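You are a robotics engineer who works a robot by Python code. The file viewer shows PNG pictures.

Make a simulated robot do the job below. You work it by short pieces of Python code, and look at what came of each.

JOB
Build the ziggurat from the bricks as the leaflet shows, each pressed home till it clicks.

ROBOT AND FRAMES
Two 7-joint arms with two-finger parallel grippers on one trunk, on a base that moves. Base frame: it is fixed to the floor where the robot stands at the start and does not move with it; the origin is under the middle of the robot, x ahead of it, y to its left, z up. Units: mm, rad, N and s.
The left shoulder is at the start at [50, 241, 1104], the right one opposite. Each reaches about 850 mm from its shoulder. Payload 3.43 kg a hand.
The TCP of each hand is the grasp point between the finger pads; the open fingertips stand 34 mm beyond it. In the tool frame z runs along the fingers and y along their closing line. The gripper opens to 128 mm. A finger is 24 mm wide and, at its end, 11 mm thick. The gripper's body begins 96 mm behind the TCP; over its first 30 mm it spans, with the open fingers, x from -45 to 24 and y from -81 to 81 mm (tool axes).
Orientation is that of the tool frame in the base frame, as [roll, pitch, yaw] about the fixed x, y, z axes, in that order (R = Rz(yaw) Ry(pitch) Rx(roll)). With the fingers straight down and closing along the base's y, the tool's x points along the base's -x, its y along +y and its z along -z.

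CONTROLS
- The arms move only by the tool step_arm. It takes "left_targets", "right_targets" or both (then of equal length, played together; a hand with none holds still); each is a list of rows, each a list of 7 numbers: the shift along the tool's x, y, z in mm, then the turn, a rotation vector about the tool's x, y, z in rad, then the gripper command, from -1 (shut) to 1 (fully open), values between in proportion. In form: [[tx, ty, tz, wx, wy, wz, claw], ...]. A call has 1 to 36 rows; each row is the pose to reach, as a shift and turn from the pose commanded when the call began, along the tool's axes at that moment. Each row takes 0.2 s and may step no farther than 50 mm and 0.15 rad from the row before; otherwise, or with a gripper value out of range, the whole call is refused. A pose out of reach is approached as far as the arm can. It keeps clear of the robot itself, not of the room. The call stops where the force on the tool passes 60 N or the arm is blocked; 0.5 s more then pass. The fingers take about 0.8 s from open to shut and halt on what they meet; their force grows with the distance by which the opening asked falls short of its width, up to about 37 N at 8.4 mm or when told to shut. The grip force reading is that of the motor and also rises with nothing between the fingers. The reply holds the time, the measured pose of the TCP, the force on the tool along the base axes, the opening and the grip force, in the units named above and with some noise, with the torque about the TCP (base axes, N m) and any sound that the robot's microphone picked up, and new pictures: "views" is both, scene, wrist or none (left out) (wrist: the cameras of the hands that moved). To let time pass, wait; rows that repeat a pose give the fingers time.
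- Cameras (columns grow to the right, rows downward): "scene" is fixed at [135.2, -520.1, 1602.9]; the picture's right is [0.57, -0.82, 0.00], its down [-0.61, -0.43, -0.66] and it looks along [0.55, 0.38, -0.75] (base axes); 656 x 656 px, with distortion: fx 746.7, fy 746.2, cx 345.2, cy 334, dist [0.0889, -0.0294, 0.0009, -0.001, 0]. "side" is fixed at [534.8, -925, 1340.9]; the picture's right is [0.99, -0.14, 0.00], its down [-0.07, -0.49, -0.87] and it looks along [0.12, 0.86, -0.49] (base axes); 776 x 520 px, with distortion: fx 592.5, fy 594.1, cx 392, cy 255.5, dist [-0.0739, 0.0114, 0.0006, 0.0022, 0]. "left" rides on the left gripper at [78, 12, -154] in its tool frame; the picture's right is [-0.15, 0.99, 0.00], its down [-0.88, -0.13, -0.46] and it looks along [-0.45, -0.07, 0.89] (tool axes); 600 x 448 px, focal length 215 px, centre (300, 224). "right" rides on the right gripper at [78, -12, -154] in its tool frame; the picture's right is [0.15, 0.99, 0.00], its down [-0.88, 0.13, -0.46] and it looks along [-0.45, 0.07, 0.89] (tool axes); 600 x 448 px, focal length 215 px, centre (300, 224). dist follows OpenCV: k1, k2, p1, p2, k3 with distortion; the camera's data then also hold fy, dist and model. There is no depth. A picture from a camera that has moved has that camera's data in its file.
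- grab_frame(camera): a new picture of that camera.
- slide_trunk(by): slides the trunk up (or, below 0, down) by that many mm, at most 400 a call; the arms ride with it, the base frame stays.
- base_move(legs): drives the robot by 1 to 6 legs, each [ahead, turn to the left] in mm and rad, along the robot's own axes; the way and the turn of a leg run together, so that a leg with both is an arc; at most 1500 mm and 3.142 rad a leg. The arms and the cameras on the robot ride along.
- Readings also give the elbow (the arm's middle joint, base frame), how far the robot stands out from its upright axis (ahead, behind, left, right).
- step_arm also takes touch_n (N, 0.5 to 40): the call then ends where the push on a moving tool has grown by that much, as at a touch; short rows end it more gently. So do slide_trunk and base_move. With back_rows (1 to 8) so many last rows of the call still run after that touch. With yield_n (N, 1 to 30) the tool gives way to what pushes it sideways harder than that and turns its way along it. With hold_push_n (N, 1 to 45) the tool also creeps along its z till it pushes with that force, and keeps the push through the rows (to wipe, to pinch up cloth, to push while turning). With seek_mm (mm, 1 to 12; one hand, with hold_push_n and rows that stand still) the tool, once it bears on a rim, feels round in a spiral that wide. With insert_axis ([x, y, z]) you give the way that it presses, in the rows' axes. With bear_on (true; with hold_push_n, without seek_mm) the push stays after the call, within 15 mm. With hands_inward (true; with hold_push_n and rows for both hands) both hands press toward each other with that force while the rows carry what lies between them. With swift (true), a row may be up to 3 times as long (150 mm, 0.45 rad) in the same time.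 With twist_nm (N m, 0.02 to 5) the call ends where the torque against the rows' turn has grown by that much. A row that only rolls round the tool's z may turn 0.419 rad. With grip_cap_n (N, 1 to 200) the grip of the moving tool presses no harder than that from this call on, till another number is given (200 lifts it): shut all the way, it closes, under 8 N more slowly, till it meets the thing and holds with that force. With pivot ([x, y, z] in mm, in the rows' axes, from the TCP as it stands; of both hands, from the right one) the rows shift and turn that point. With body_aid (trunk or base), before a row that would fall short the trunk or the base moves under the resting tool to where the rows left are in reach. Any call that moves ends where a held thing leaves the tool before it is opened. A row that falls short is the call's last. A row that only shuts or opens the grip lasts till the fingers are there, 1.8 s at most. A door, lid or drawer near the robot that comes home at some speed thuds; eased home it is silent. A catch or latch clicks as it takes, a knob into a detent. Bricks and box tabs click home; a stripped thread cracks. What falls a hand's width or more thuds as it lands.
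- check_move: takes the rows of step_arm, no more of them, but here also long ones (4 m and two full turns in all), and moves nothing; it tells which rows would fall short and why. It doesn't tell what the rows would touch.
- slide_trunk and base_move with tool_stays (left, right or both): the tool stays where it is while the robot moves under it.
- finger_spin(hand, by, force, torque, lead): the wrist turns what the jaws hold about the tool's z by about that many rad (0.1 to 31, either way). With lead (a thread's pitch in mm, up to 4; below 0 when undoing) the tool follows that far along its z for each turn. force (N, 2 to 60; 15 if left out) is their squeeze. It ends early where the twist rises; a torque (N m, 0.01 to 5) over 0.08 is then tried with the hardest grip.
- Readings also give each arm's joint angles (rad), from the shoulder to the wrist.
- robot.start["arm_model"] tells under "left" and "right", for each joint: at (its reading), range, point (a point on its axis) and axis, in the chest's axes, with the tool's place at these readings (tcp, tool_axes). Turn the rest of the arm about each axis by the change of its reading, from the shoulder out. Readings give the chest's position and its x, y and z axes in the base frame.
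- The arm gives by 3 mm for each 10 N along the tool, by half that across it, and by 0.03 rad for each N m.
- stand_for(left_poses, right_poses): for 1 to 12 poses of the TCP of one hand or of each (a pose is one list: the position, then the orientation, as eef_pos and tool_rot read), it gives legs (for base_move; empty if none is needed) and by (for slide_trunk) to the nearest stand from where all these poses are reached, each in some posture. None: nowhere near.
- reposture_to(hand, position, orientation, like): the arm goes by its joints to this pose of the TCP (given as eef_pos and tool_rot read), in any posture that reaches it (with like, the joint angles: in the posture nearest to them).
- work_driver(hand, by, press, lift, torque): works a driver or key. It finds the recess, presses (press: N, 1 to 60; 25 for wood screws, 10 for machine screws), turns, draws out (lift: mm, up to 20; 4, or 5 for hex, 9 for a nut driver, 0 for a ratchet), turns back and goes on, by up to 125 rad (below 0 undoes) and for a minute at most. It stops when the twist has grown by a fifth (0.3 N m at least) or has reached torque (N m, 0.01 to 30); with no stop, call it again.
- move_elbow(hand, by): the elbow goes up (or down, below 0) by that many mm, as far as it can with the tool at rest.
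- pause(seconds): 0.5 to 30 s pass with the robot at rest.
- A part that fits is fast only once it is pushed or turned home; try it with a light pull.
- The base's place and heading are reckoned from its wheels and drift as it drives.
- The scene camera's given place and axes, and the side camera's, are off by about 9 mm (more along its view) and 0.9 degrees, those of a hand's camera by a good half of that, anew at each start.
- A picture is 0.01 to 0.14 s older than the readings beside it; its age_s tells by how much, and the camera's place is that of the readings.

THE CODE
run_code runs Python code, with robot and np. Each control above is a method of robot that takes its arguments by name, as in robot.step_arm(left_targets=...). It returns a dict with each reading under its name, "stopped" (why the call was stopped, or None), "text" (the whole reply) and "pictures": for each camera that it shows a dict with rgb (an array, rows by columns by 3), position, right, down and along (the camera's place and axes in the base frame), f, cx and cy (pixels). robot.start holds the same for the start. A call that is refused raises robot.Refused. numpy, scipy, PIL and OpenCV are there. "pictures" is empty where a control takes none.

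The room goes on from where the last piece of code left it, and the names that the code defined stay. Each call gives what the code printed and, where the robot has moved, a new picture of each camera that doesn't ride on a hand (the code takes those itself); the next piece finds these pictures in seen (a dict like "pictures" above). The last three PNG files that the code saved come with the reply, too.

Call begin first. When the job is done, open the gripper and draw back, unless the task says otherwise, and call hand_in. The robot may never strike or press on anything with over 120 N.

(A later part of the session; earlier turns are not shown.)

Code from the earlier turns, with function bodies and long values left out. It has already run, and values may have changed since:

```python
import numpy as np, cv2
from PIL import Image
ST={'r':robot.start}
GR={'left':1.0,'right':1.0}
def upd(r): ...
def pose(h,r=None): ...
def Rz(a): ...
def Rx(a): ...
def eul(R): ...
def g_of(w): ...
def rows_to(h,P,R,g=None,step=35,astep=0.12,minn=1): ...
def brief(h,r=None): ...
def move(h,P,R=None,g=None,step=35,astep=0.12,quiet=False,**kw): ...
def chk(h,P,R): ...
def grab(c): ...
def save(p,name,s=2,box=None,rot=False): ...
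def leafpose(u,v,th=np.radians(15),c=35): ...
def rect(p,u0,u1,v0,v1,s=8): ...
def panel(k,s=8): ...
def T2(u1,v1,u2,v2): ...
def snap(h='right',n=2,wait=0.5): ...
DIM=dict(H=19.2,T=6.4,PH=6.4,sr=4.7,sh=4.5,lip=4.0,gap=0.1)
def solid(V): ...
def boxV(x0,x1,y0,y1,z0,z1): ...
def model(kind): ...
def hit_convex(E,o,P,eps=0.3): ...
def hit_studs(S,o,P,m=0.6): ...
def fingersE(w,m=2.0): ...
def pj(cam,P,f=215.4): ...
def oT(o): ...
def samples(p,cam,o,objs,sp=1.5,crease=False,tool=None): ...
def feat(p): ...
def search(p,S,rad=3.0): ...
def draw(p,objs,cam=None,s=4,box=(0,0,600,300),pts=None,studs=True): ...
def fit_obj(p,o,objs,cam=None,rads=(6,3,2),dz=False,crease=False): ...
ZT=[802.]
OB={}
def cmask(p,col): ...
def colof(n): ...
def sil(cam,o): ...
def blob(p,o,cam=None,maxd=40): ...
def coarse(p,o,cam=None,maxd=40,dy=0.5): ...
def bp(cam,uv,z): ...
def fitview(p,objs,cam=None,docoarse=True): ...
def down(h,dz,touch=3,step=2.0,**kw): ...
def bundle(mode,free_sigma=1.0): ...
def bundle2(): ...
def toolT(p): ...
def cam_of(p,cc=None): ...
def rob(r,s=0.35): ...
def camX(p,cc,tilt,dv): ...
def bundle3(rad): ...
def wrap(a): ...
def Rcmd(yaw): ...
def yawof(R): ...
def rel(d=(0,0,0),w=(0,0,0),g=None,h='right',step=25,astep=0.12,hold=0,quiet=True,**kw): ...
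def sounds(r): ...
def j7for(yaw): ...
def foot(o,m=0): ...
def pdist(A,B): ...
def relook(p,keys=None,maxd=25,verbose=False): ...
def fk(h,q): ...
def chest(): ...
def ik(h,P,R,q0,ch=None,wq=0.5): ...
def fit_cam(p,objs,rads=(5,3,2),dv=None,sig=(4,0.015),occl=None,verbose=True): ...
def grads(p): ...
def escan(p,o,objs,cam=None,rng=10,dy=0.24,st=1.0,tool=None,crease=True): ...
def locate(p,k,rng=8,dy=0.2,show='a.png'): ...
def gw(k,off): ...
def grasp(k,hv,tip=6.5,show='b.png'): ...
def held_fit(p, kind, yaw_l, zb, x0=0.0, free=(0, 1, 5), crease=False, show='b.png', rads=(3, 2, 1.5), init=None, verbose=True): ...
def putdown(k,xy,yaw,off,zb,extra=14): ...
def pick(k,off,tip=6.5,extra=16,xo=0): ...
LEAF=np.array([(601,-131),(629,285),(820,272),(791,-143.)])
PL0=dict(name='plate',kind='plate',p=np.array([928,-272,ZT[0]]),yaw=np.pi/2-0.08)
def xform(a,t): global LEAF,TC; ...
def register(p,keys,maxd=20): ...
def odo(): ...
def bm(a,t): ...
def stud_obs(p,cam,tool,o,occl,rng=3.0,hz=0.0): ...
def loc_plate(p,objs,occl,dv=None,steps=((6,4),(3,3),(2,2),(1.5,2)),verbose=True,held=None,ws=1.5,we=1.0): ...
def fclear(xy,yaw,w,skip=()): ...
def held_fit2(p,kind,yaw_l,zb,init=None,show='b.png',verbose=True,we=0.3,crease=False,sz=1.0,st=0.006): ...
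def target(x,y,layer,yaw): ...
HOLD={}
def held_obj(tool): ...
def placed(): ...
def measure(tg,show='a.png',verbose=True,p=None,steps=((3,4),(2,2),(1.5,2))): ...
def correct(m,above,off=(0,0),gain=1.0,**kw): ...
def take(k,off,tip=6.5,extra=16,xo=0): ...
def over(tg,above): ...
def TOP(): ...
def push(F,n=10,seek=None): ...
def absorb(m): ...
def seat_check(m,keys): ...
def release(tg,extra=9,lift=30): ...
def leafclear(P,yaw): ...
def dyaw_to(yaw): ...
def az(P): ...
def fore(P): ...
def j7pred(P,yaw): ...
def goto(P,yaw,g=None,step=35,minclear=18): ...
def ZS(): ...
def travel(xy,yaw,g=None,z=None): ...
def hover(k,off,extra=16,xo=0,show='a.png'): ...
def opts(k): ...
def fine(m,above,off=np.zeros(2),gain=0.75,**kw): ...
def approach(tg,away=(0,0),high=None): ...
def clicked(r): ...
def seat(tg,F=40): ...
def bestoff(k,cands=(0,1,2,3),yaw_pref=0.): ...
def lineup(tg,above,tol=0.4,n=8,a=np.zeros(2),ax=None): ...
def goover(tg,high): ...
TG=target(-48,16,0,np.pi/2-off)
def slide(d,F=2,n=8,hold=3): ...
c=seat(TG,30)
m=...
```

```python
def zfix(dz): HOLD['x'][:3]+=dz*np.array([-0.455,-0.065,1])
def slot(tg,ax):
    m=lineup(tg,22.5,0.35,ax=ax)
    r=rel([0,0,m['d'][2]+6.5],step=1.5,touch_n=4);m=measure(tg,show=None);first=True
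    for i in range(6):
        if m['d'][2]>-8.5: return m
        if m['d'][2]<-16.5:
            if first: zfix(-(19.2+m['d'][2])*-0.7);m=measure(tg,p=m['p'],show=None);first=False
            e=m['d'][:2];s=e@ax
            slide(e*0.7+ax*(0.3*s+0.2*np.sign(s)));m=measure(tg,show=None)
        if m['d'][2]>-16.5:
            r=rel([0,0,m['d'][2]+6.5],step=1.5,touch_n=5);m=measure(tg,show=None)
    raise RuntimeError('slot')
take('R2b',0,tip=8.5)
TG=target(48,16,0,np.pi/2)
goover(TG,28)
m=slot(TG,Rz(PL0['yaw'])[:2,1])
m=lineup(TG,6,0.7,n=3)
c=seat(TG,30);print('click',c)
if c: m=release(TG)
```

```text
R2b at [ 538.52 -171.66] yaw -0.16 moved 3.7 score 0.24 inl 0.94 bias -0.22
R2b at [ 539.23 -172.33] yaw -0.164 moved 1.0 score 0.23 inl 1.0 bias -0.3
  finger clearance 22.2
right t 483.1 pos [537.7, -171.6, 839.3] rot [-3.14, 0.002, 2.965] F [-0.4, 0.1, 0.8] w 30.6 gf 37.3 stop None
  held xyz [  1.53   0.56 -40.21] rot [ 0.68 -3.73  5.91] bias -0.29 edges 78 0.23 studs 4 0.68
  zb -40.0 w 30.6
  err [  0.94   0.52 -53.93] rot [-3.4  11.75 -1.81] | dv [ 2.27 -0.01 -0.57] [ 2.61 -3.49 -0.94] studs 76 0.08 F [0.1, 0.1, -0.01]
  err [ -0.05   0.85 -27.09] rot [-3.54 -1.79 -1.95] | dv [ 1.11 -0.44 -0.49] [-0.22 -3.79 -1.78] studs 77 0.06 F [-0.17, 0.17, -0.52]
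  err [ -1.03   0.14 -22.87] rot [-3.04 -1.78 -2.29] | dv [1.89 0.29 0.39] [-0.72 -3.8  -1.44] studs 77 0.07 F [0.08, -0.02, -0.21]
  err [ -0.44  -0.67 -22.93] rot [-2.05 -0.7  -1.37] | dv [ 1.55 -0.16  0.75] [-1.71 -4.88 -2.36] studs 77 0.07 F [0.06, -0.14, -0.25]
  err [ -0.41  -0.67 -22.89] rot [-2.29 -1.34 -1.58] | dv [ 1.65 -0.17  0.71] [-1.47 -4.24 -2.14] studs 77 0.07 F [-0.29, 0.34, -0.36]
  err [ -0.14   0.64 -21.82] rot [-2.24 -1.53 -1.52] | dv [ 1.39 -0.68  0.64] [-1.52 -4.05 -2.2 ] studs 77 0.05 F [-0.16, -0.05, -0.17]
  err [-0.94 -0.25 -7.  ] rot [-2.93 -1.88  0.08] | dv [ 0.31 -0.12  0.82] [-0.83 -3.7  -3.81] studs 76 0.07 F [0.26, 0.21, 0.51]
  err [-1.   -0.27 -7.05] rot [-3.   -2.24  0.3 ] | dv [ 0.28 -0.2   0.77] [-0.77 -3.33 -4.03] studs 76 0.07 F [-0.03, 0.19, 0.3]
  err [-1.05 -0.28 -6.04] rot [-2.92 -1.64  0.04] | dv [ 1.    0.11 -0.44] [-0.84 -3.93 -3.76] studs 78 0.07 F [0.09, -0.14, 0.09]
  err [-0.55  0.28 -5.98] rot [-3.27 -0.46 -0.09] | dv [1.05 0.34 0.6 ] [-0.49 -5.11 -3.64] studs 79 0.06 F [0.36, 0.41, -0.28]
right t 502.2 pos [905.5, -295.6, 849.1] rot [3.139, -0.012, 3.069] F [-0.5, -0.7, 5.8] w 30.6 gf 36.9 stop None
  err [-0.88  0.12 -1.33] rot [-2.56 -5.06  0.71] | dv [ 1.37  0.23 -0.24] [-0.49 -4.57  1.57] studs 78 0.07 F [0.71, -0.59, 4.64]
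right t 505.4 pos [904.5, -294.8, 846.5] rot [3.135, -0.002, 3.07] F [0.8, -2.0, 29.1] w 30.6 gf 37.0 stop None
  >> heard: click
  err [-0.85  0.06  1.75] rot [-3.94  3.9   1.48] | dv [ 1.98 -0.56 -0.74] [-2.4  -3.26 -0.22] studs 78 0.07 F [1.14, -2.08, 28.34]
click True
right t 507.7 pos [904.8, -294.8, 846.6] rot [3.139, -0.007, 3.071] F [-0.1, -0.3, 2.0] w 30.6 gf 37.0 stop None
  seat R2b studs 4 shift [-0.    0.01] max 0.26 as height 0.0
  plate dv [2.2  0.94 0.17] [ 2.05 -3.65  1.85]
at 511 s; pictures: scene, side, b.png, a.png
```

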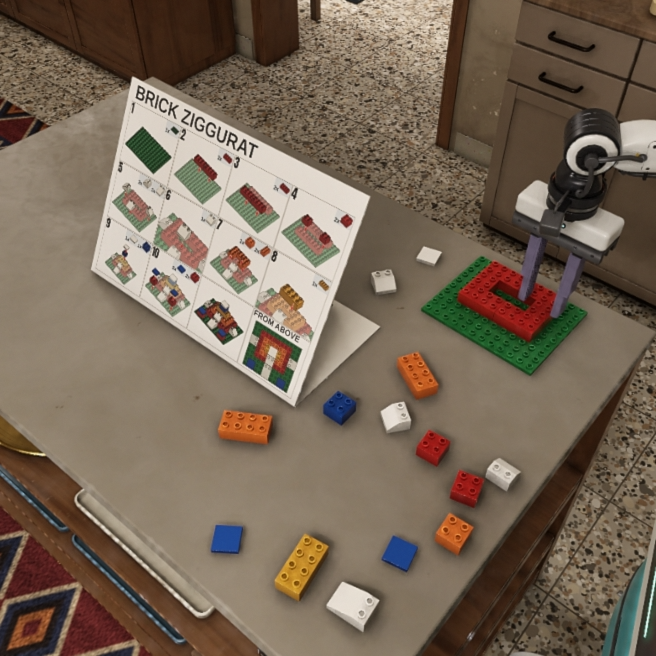

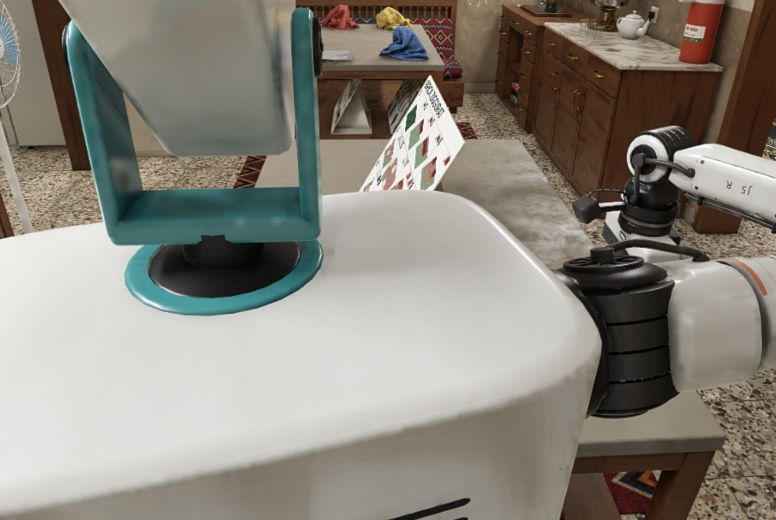

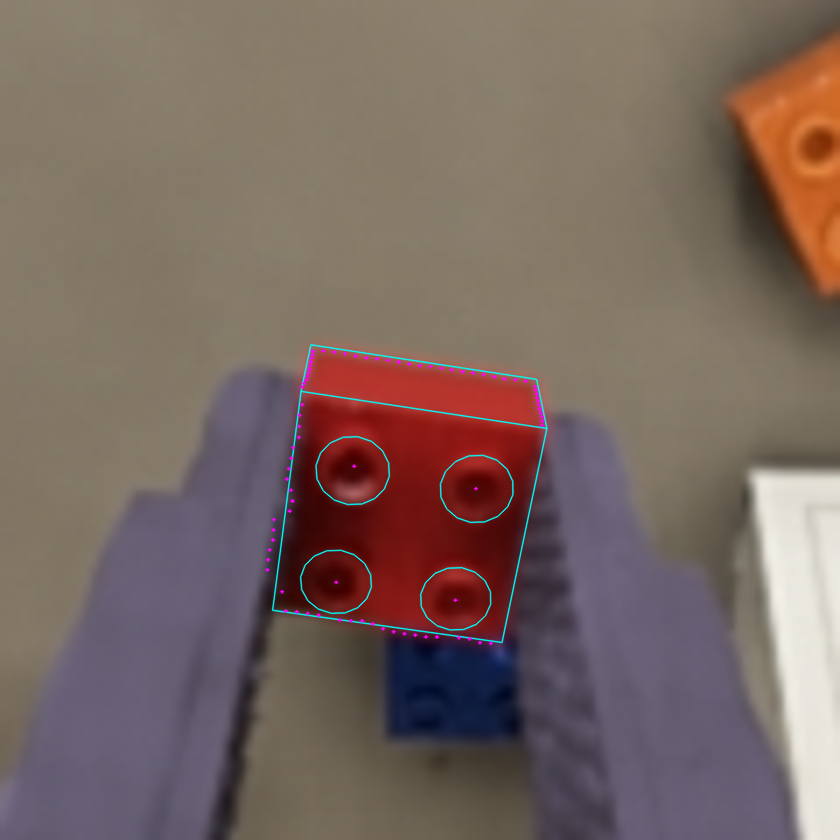

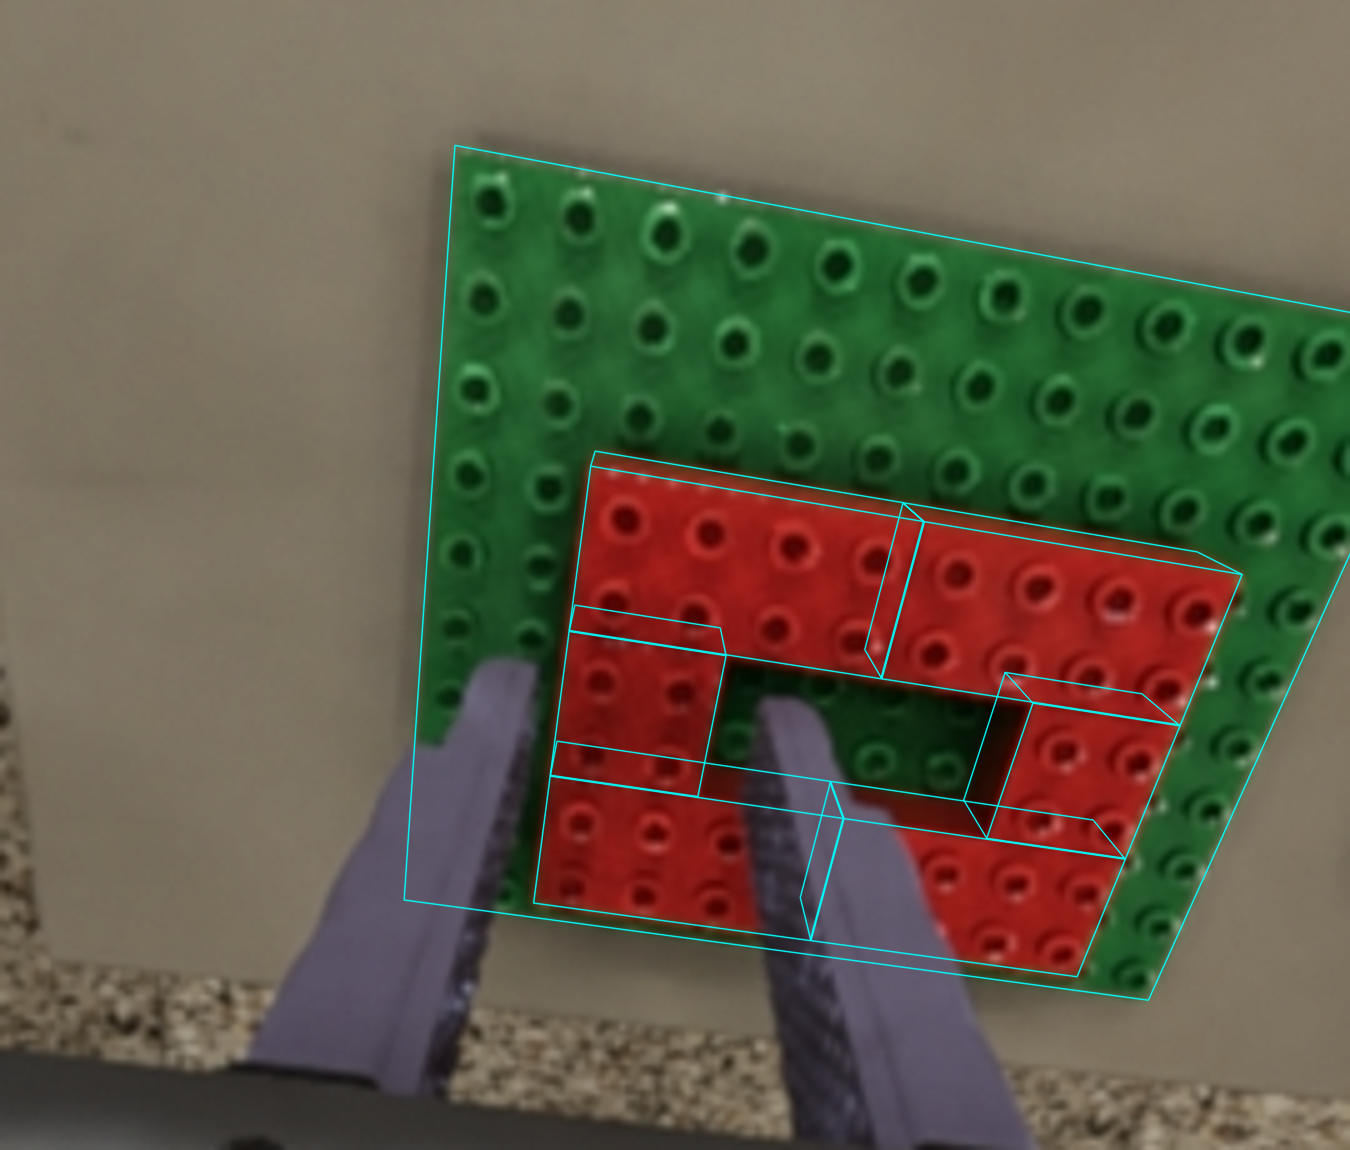

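```python
ZT[0]=800.4
for o in OB.values():
    if not o.get('placed'): o['p'][2]=ZT[0]
for k in('Sa','Sb','Sc','S3'): opts(k)
print(ST['r']['trunk travel left (down, up)'],ST['r']['right_joint angles'])
take('Sa',0,tip=8)
TG=target(80,16,0,0)
m=approach(TG,away=(1,0));m=measure(TG,p=m['p'])
```

```text
Sa off 0 yaw -0.04 fing 18.0 leaf 168.0 169.0 j7 0.03 reach 231
Sa off 1 yaw 1.53 fing -1.9 leaf 212.0 218.0 j7 -1.54 reach 231
Sa off 2 yaw 3.1 fing 18.0 leaf 168.0 168.0 j7 -3.11 reach 231
Sa off 3 yaw -1.61 fing -1.9 leaf 156.0 160.0 j7 1.6 reach 231
Sb off 0 yaw 2.44 fing 13.1 leaf 10.0 23.0 j7 -2.82 reach 385
Sb off 1 yaw -2.28 fing 17.8 leaf 6.0 27.0 j7 1.89 reach 385
Sb off 2 yaw -0.71 fing 13.1 leaf 17.0 19.0 j7 0.32 reach 385
Sb off 3 yaw 0.87 fing 17.8 leaf 47.0 66.0 j7 -1.25 reach 385
Sc off 0 yaw -2.06 fing 35.9 leaf 26.0 6.0 j7 0.81 reach 550
Sc off 1 yaw -0.49 fing 39.3 leaf 3.0 6.0 j7 -0.76 reach 550
Sc off 2 yaw 1.09 fing 35.9 leaf 33.0 6.0 j7 -2.33 reach 550
Sc off 3 yaw 2.66 fing 39.3 leaf 47.0 23.0 j7 2.38 reach 550
S3 off 0 yaw 1.63 fing 27.4 leaf 206.0 226.0 j7 -1.44 reach 415
S3 off 1 yaw -3.08 fing 8.9 leaf 221.0 241.0 j7 -3.01 reach 415
S3 off 2 yaw -1.51 fing 27.4 leaf 220.0 239.0 j7 1.7 reach 415
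S3 off 3 yaw 0.06 fing 8.9 leaf 208.0 234.0 j7 0.13 reach 415
[-269.0, 132.0] [1.147, 1.765, -1.171, 1.984, -1.499, 1.517, -1.058]
Sa at [ 640.14 -383.92] yaw -0.043 moved 0.4 score 0.37 inl 1.0 bias 0.31
Sa at [ 639.46 -382.75] yaw -0.044 moved 1.4 score 0.35 inl 0.9 bias 0.32
  finger clearance 20.9
right t 518.8 pos [638.2, -383.0, 839.5] rot [-3.14, 0.001, 3.087] F [-0.4, 0.0, 0.1] w 30.4 gf 36.9 stop None
  held xyz [ -0.2    0.73 -39.67] rot [ 0.76 -0.44  3.55] bias -0.25 edges 110 0.58 studs 2 0.55
  zb -39.1 w 30.4
  err [ -2.12   4.12 -51.7 ] rot [-2.96 -3.91 -1.02] | dv [ 0.25 -0.29 -0.73] [0.16 1.71 1.99] studs 74 0.06 F [0.26, -0.19, 0.02]
  err [  1.26   2.63 -30.57] rot [ 3.9   0.72 -1.58] | dv [-0.42  0.17 -0.36] [-1.37  1.9  -1.47] studs 73 0.06 F [0.23, -0.03, 0.09]
  err [  1.22   1.21 -30.51] rot [ 3.65  1.92 -1.2 ] | dv [-1.12  0.78  0.68] [ 0.88  0.57 -1.84] studs 73 0.07 F [-0.2, 0.03, -0.37]
  err [  1.24   2.69 -30.54] rot [ 4.12  1.37 -1.17] | dv [-1.12  1.22  0.21] [0.42 1.12 0.12] studs 73 0.06 F [0.29, 0.15, 0.05]
  err [  0.54   2.07 -30.46] rot [ 3.87  1.44 -1.31] | dv [-0.52 -0.17  0.43] [ 0.66  1.05 -1.73] studs 73 0.06 F [0.07, 0.0, 0.04]
  err [ 0.54  1.82 -9.52] rot [ 4.98  2.06 -1.14] | dv [-1.15  0.33  0.69] [-0.45  0.43 -1.91] studs 69 0.08 F [0.03, 0.36, -0.24]
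  err [ 1.22  0.97 -5.44] rot [ 4.09  1.25 -1.16] | dv [-0.99 -1.16  1.02] [-1.55  1.37 -1.89] studs 69 0.07 F [-0.15, 0.19, -0.1]
  err [-0.22  0.   -4.37] rot [ 3.54  0.57 -1.27] | dv [-0.03  0.09  1.35] [ 1.    1.93 -1.78] studs 69 0.05 F [-0.18, -0.31, -0.46]
  err [-0.22  0.   -4.37] rot [ 3.54  0.56 -1.27] | dv [-0.03  0.09  1.35] [ 1.    1.93 -1.78] studs 69 0.05 F [-0.18, -0.31, -0.46]
at 534 s; pictures: scene, side, b.png, a.png
```

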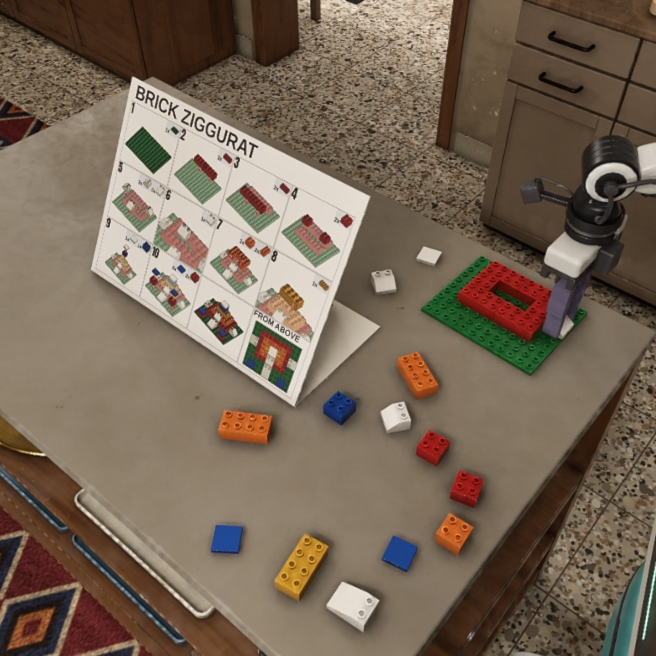

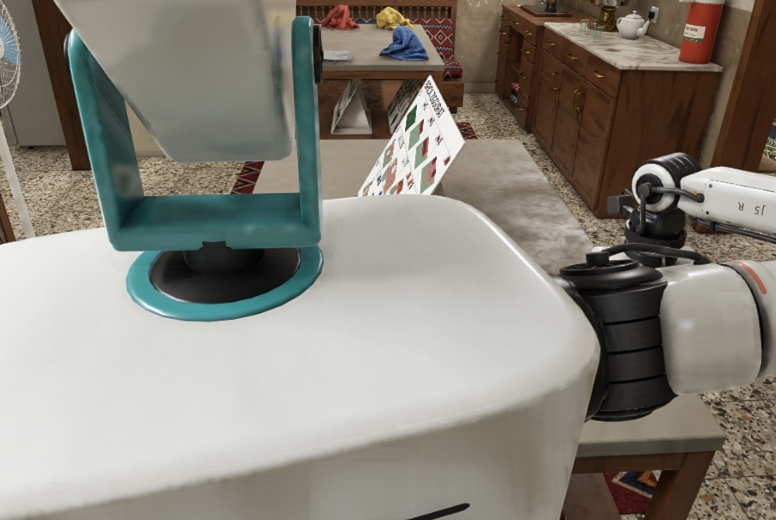

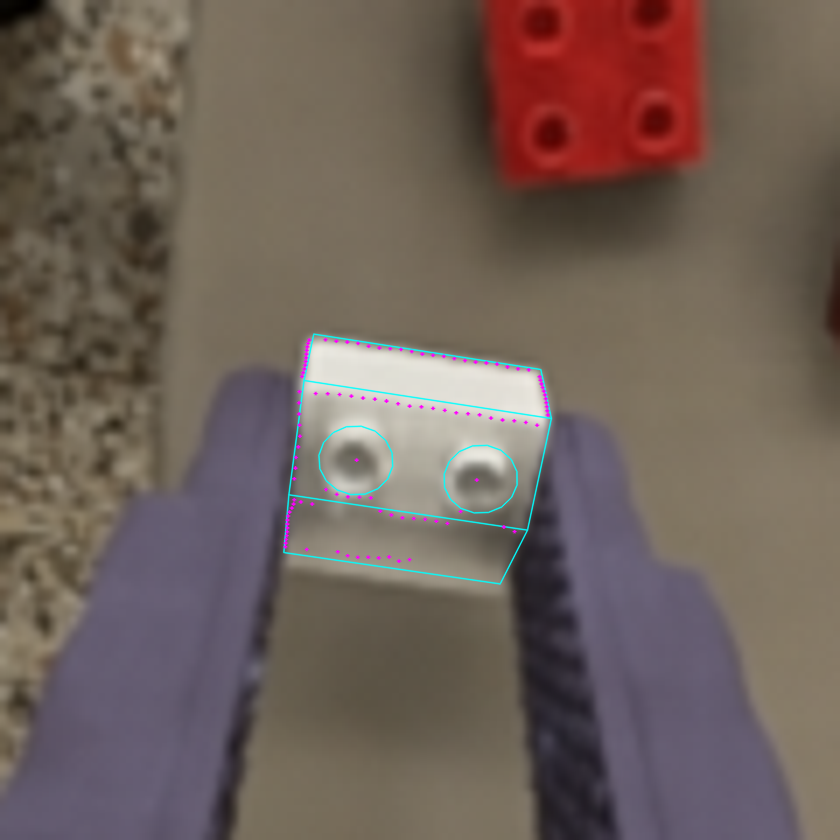

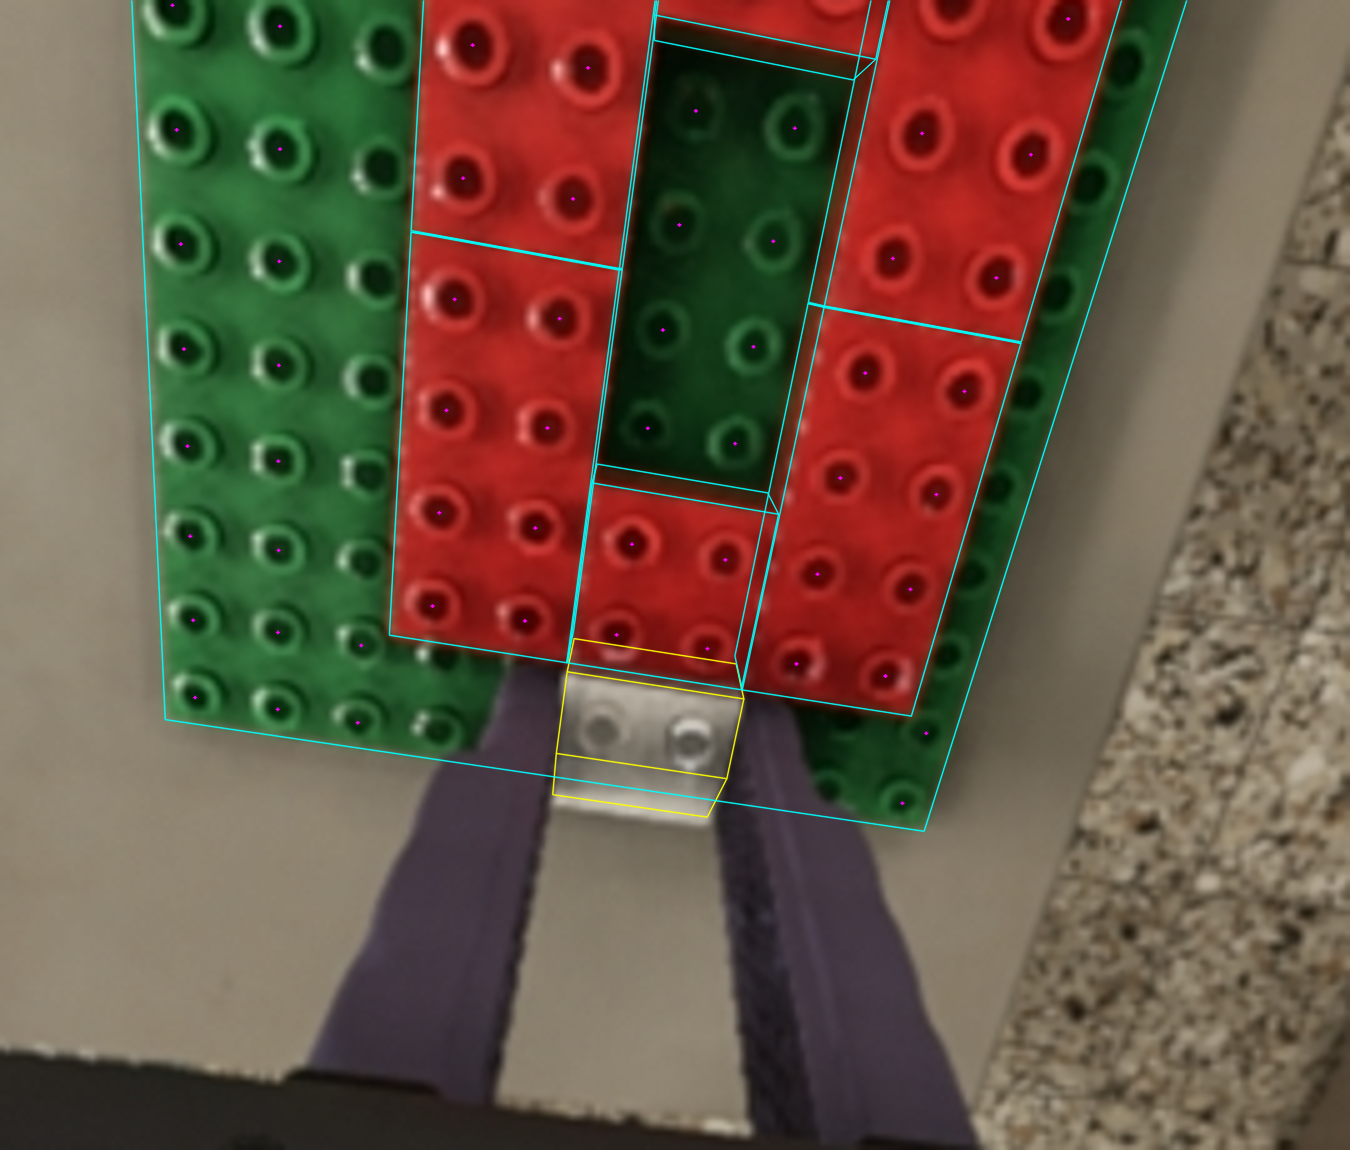

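```python
DIM['lip']=6.4
c=seat(TG,30);print('click',c)
if c: m=release(TG)
```

```text
right t 535.8 pos [903.8, -327.6, 848.4] rot [3.138, 0.001, 1.499] F [0.5, -0.5, 5.5] w 30.4 gf 36.9 stop None
  err [-0.28 -0.27 -2.48] rot [3.   1.74 1.36] | dv [-1.42  0.24  1.05] [-0.45  0.89  0.6 ] studs 69 0.06 F [-0.5, 0.08, 4.46]
right t 538.9 pos [903.5, -328.4, 845.7] rot [3.138, -0.005, 1.5] F [0.6, -1.5, 29.8] w 30.4 gf 36.8 stop None
  >> heard: click
  err [-0.29 -0.36  0.59] rot [-4.13  3.07  2.73] | dv [-1.15  0.84  0.68] [ 0.7  -0.02 -1.75] studs 68 0.06 F [0.48, -2.01, 29.39]
click True
right t 541.2 pos [903.6, -328.3, 845.8] rot [3.14, -0.003, 1.498] F [0.0, 0.4, 0.8] w 30.4 gf 37.0 stop None
  seat Sa studs 2 shift [-0.24 -0.1 ] max 0.46 as height 0.29
  plate dv [-0.98 -0.67  0.75] [-0.13  0.17 -0.15]
at 544 s; pictures: scene, side, a.png
```

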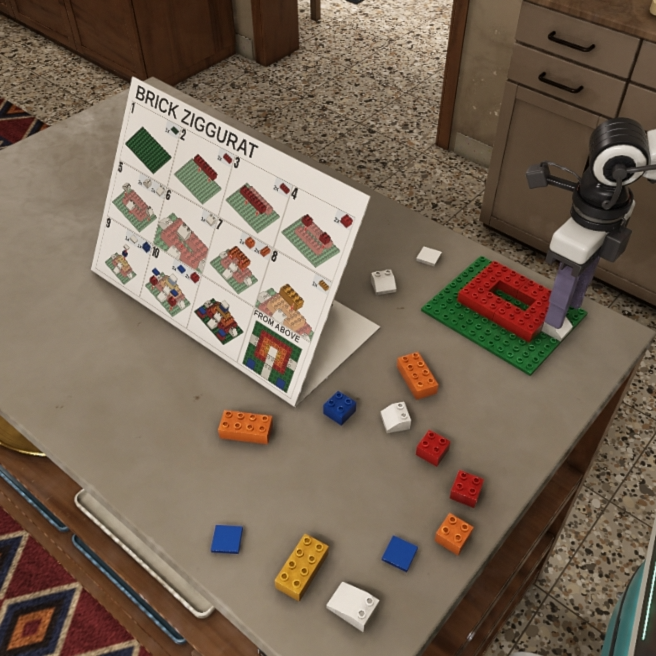

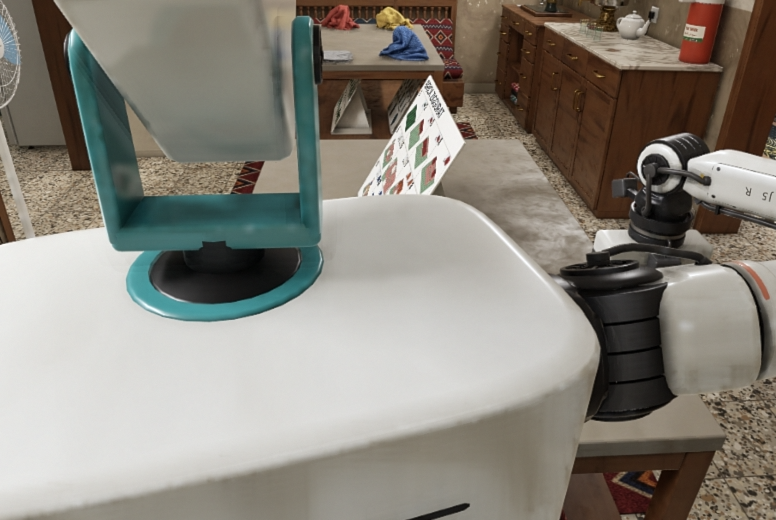

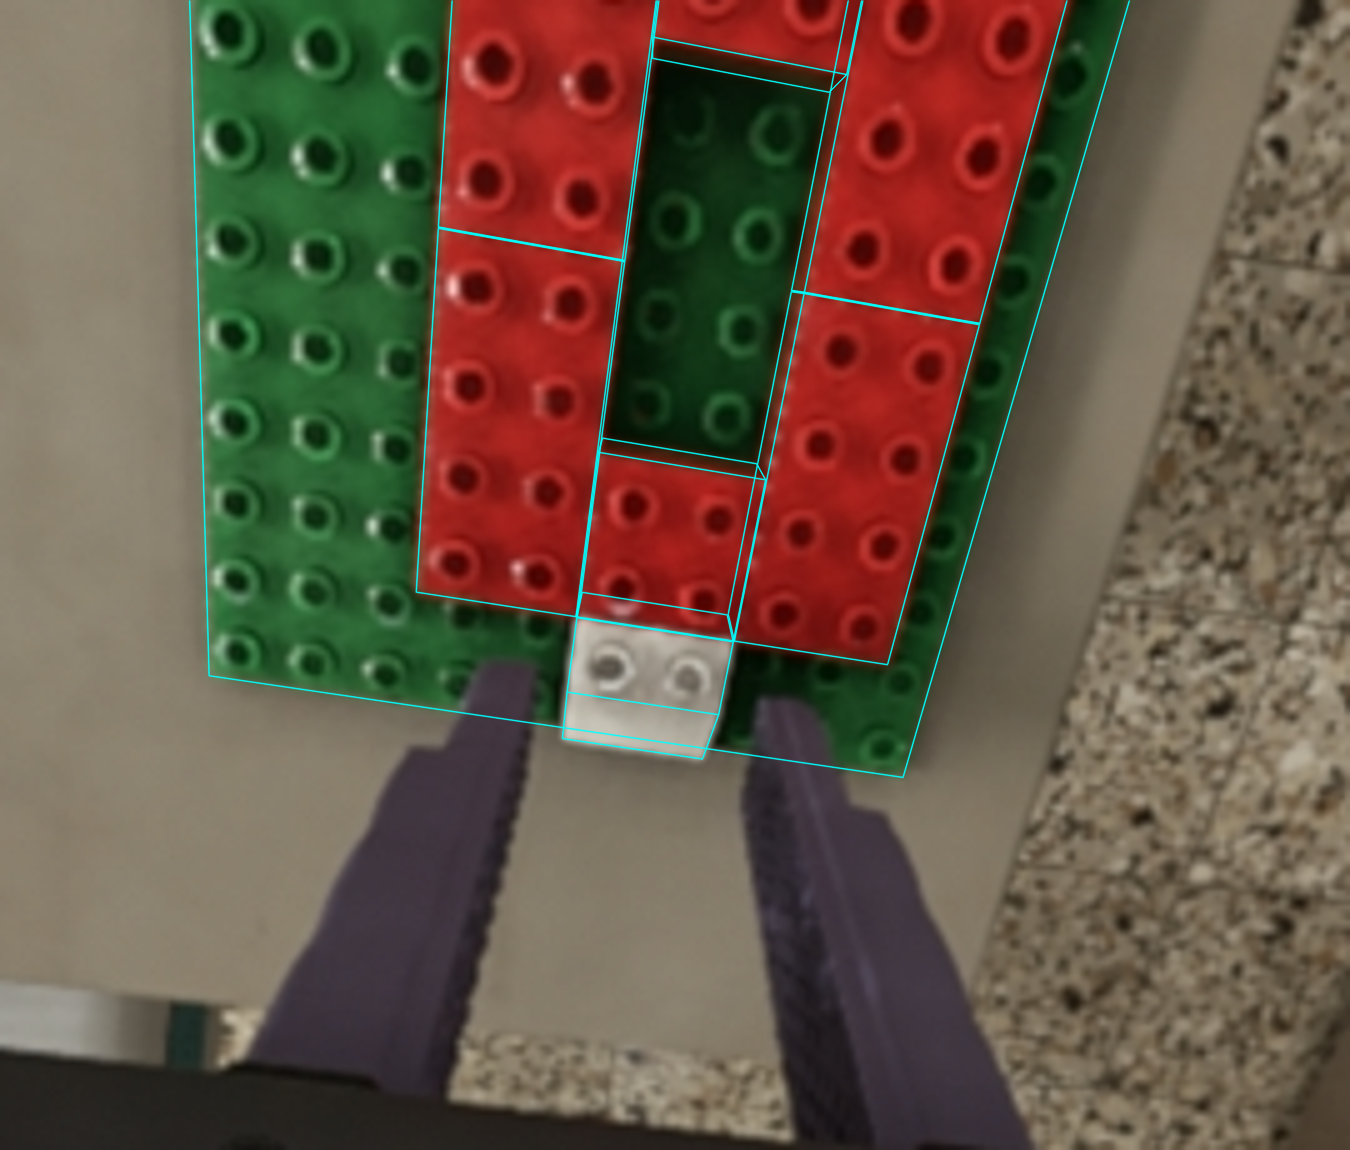

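```python
HP=np.array([(x,y,z) for x in(-25,0,32) for y in(-70,-35,0,35,70) for z in(-96,-130,-165)]+[(-50,y,z) for y in(-25,25) for z in(-96,-165)]+[(x,y,z) for x in(62,110) for y in(-35,12) for z in(-135,-200)]
  +[(52*np.cos(a),52*np.sin(a),z) for a in np.arange(0,6.28,0.4) for z in(-165,-190,-215,-240)]+[(x,y,z) for x in(-12,12) for y in(-50,50) for z in(-70,-40,-10)],float)
for k in('Sb','Sc'): opts(k)
LVW=[]
for P,yaw in(([870,-230,1010],1.6),([880,-130,1010],2.3)):
    travel(P[:2],yaw,g=g_of(100),z=P[2]);LVW.append(snap())
A=np.r_[LEAF[0],ZT[0]];u=np.r_[LEAF[1]-LEAF[0],0];u/=np.linalg.norm(u);v=np.array([u[1],-u[0],0])*0.52+np.array([0,0,0.854])
pts=np.array([A+v*s for s in np.linspace(0,305,12)]+[A+v*305+u*s for s in np.linspace(0,400,12)]+[np.r_[LEAF[3],ZT[0]]])
Image.fromarray(np.vstack([draw(p,[OB['Sc'],OB['Tw'],OB['Sb']],s=3,pts=pj(cam_of(p),pts)) for p in LVW])).save('a.png')
```

```text
Sb off 0 yaw 2.44 fing 13.6 leaf 42.0 47.0 j7 -2.81 reach 384
Sb off 1 yaw -2.28 fing 18.3 leaf 6.0 27.0 j7 1.9 reach 384
Sb off 2 yaw -0.71 fing 13.6 leaf 37.0 45.0 j7 0.33 reach 384
Sb off 3 yaw 0.87 fing 18.3 leaf 57.0 66.0 j7 -1.24 reach 384
Sc off 0 yaw -2.06 fing 35.9 leaf 54.0 32.0 j7 0.82 reach 547
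Sc off 1 yaw -0.49 fing 38.6 leaf 3.0 6.0 j7 -0.75 reach 547
Sc off 2 yaw 1.09 fing 35.9 leaf 53.0 29.0 j7 -2.32 reach 547
Sc off 3 yaw 2.66 fing 38.6 leaf 54.0 50.0 j7 2.39 reach 547
at 564 s; pictures: scene, side, a.png
```

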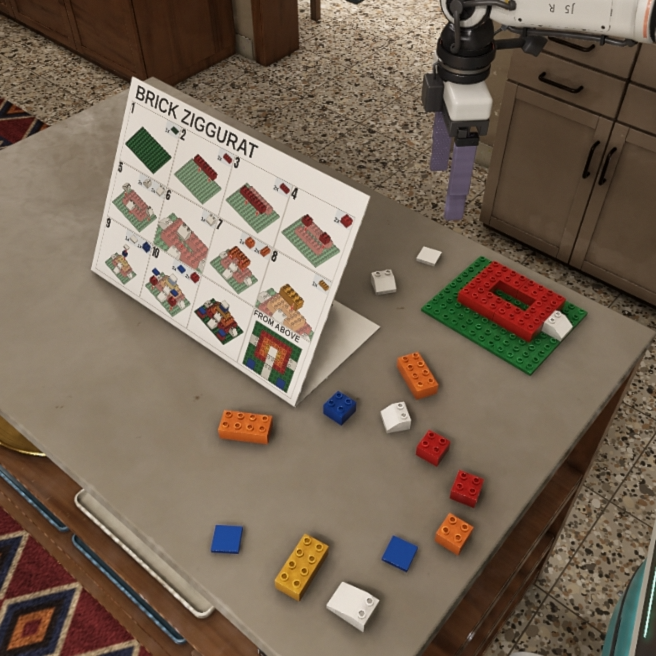

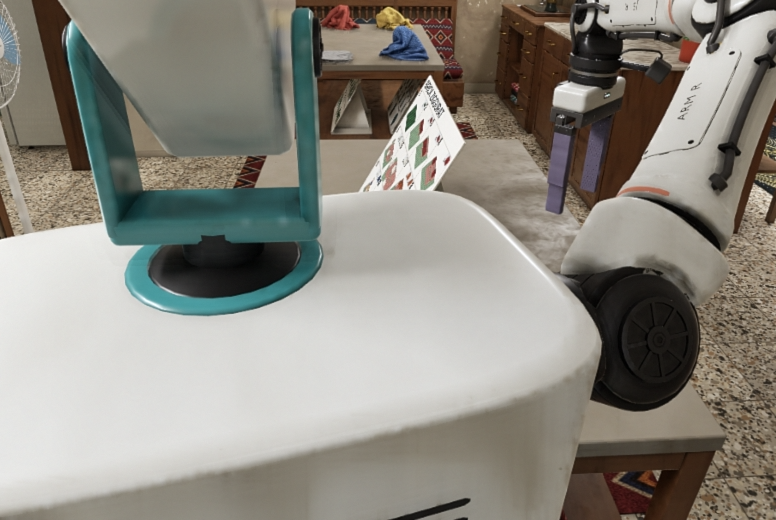

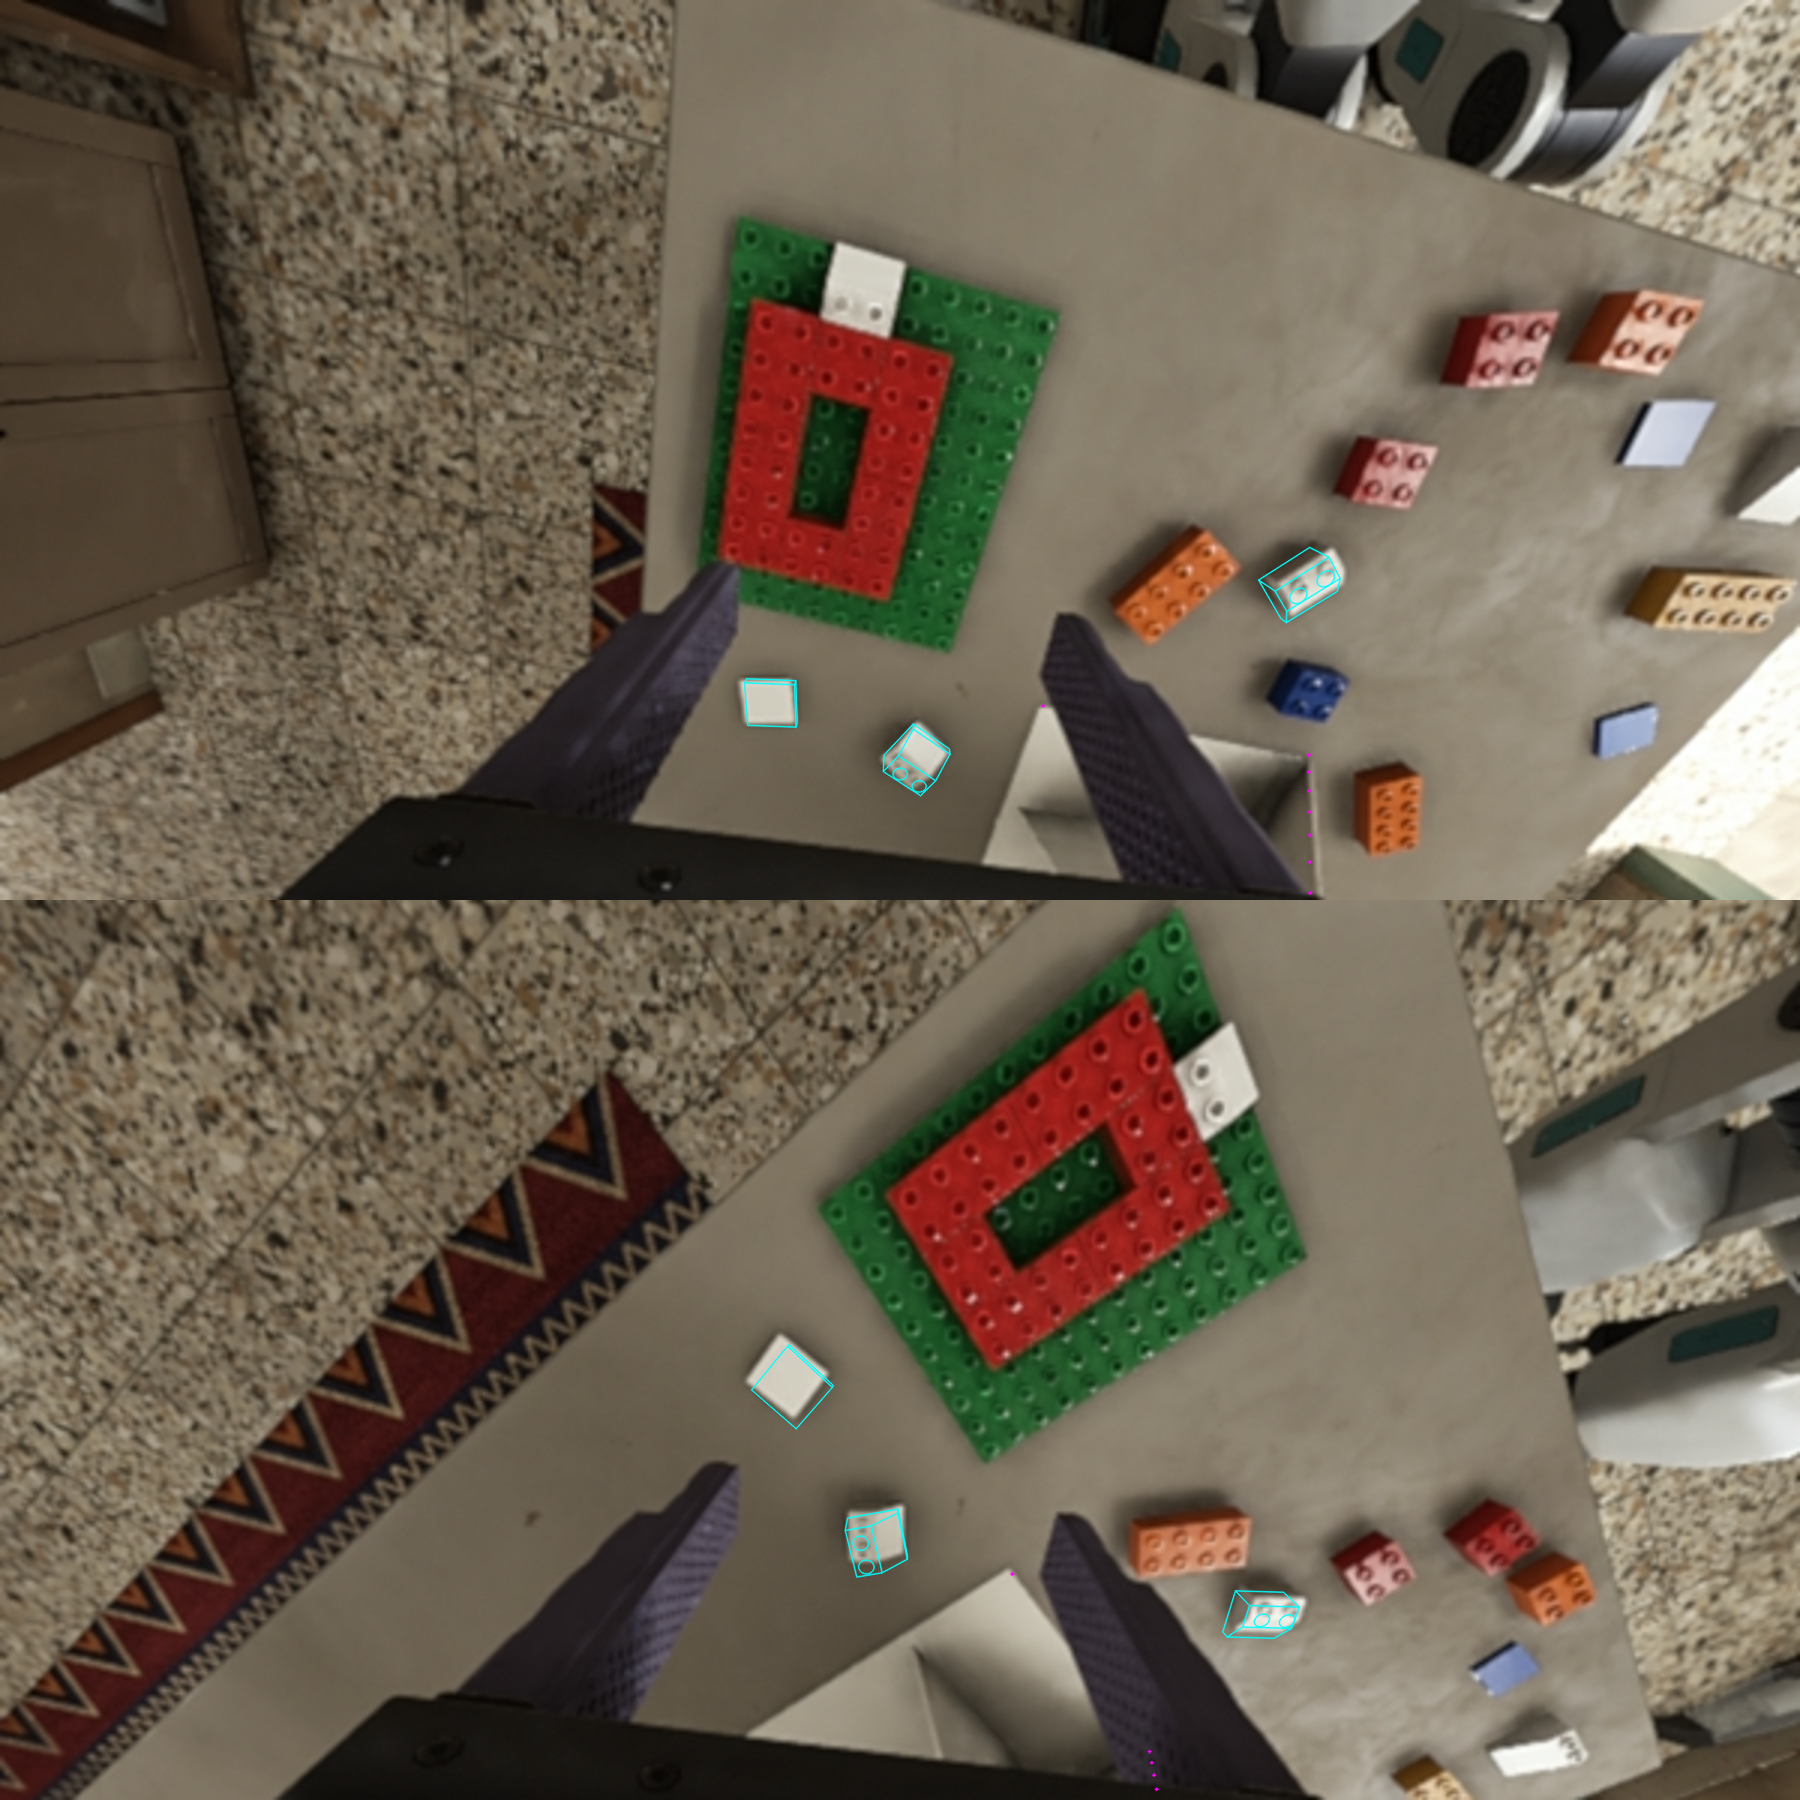

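```python
print(ST['r']['right_joint angles'],ST['r']['right_elbow'])
goto([880,-170,930],-2.06);print(ST['r']['right_joint angles'],ST['r']['right_elbow'])
take('Sc',0,tip=8.5)
goto([880,-170,pose('right')[0][2]],yawof(pose('right')[1]))
TG=target(-80,16,0,np.pi)
print(j7pred(TG[0],TG[1]),ST['r']['right_joint angles'])
```

```text
[-0.553, 2.391, 0.154, 1.189, -0.724, 1.403, 2.461] [885.0, -428.6, 1283.8]
[-0.529, 2.079, 0.312, 1.511, -1.114, 1.346, 0.803] [947.5, -455.7, 1223.9]
Sc at [830.78 -70.69] yaw -2.241 moved 7.8 score 0.35 inl 0.9 bias 0.12
Sc at [830.55 -70.78] yaw -2.244 moved 0.2 score 0.33 inl 0.96 bias 0.19
Sc at [831.5  -70.65] yaw -2.248 moved 1.0 score 0.35 inl 1.0 bias 0.19
  finger clearance 44.4
right t 574.9 pos [831.4, -70.2, 842.9] rot [-3.14, -0.005, 0.875] F [0.9, -0.6, 0.6] w 30.3 gf 36.8 stop None
  held xyz [  0.29   0.3  -42.34] rot [ 1.86 -1.43  5.86] bias -0.04 edges 112 0.33 studs 2 0.11
  zb -42.5 w 30.3
3.3963975888957423 [-0.564, 2.094, 0.265, 1.522, -1.091, 1.264, 0.997]
at 579 s; pictures: scene, side, a.png, b.png
```

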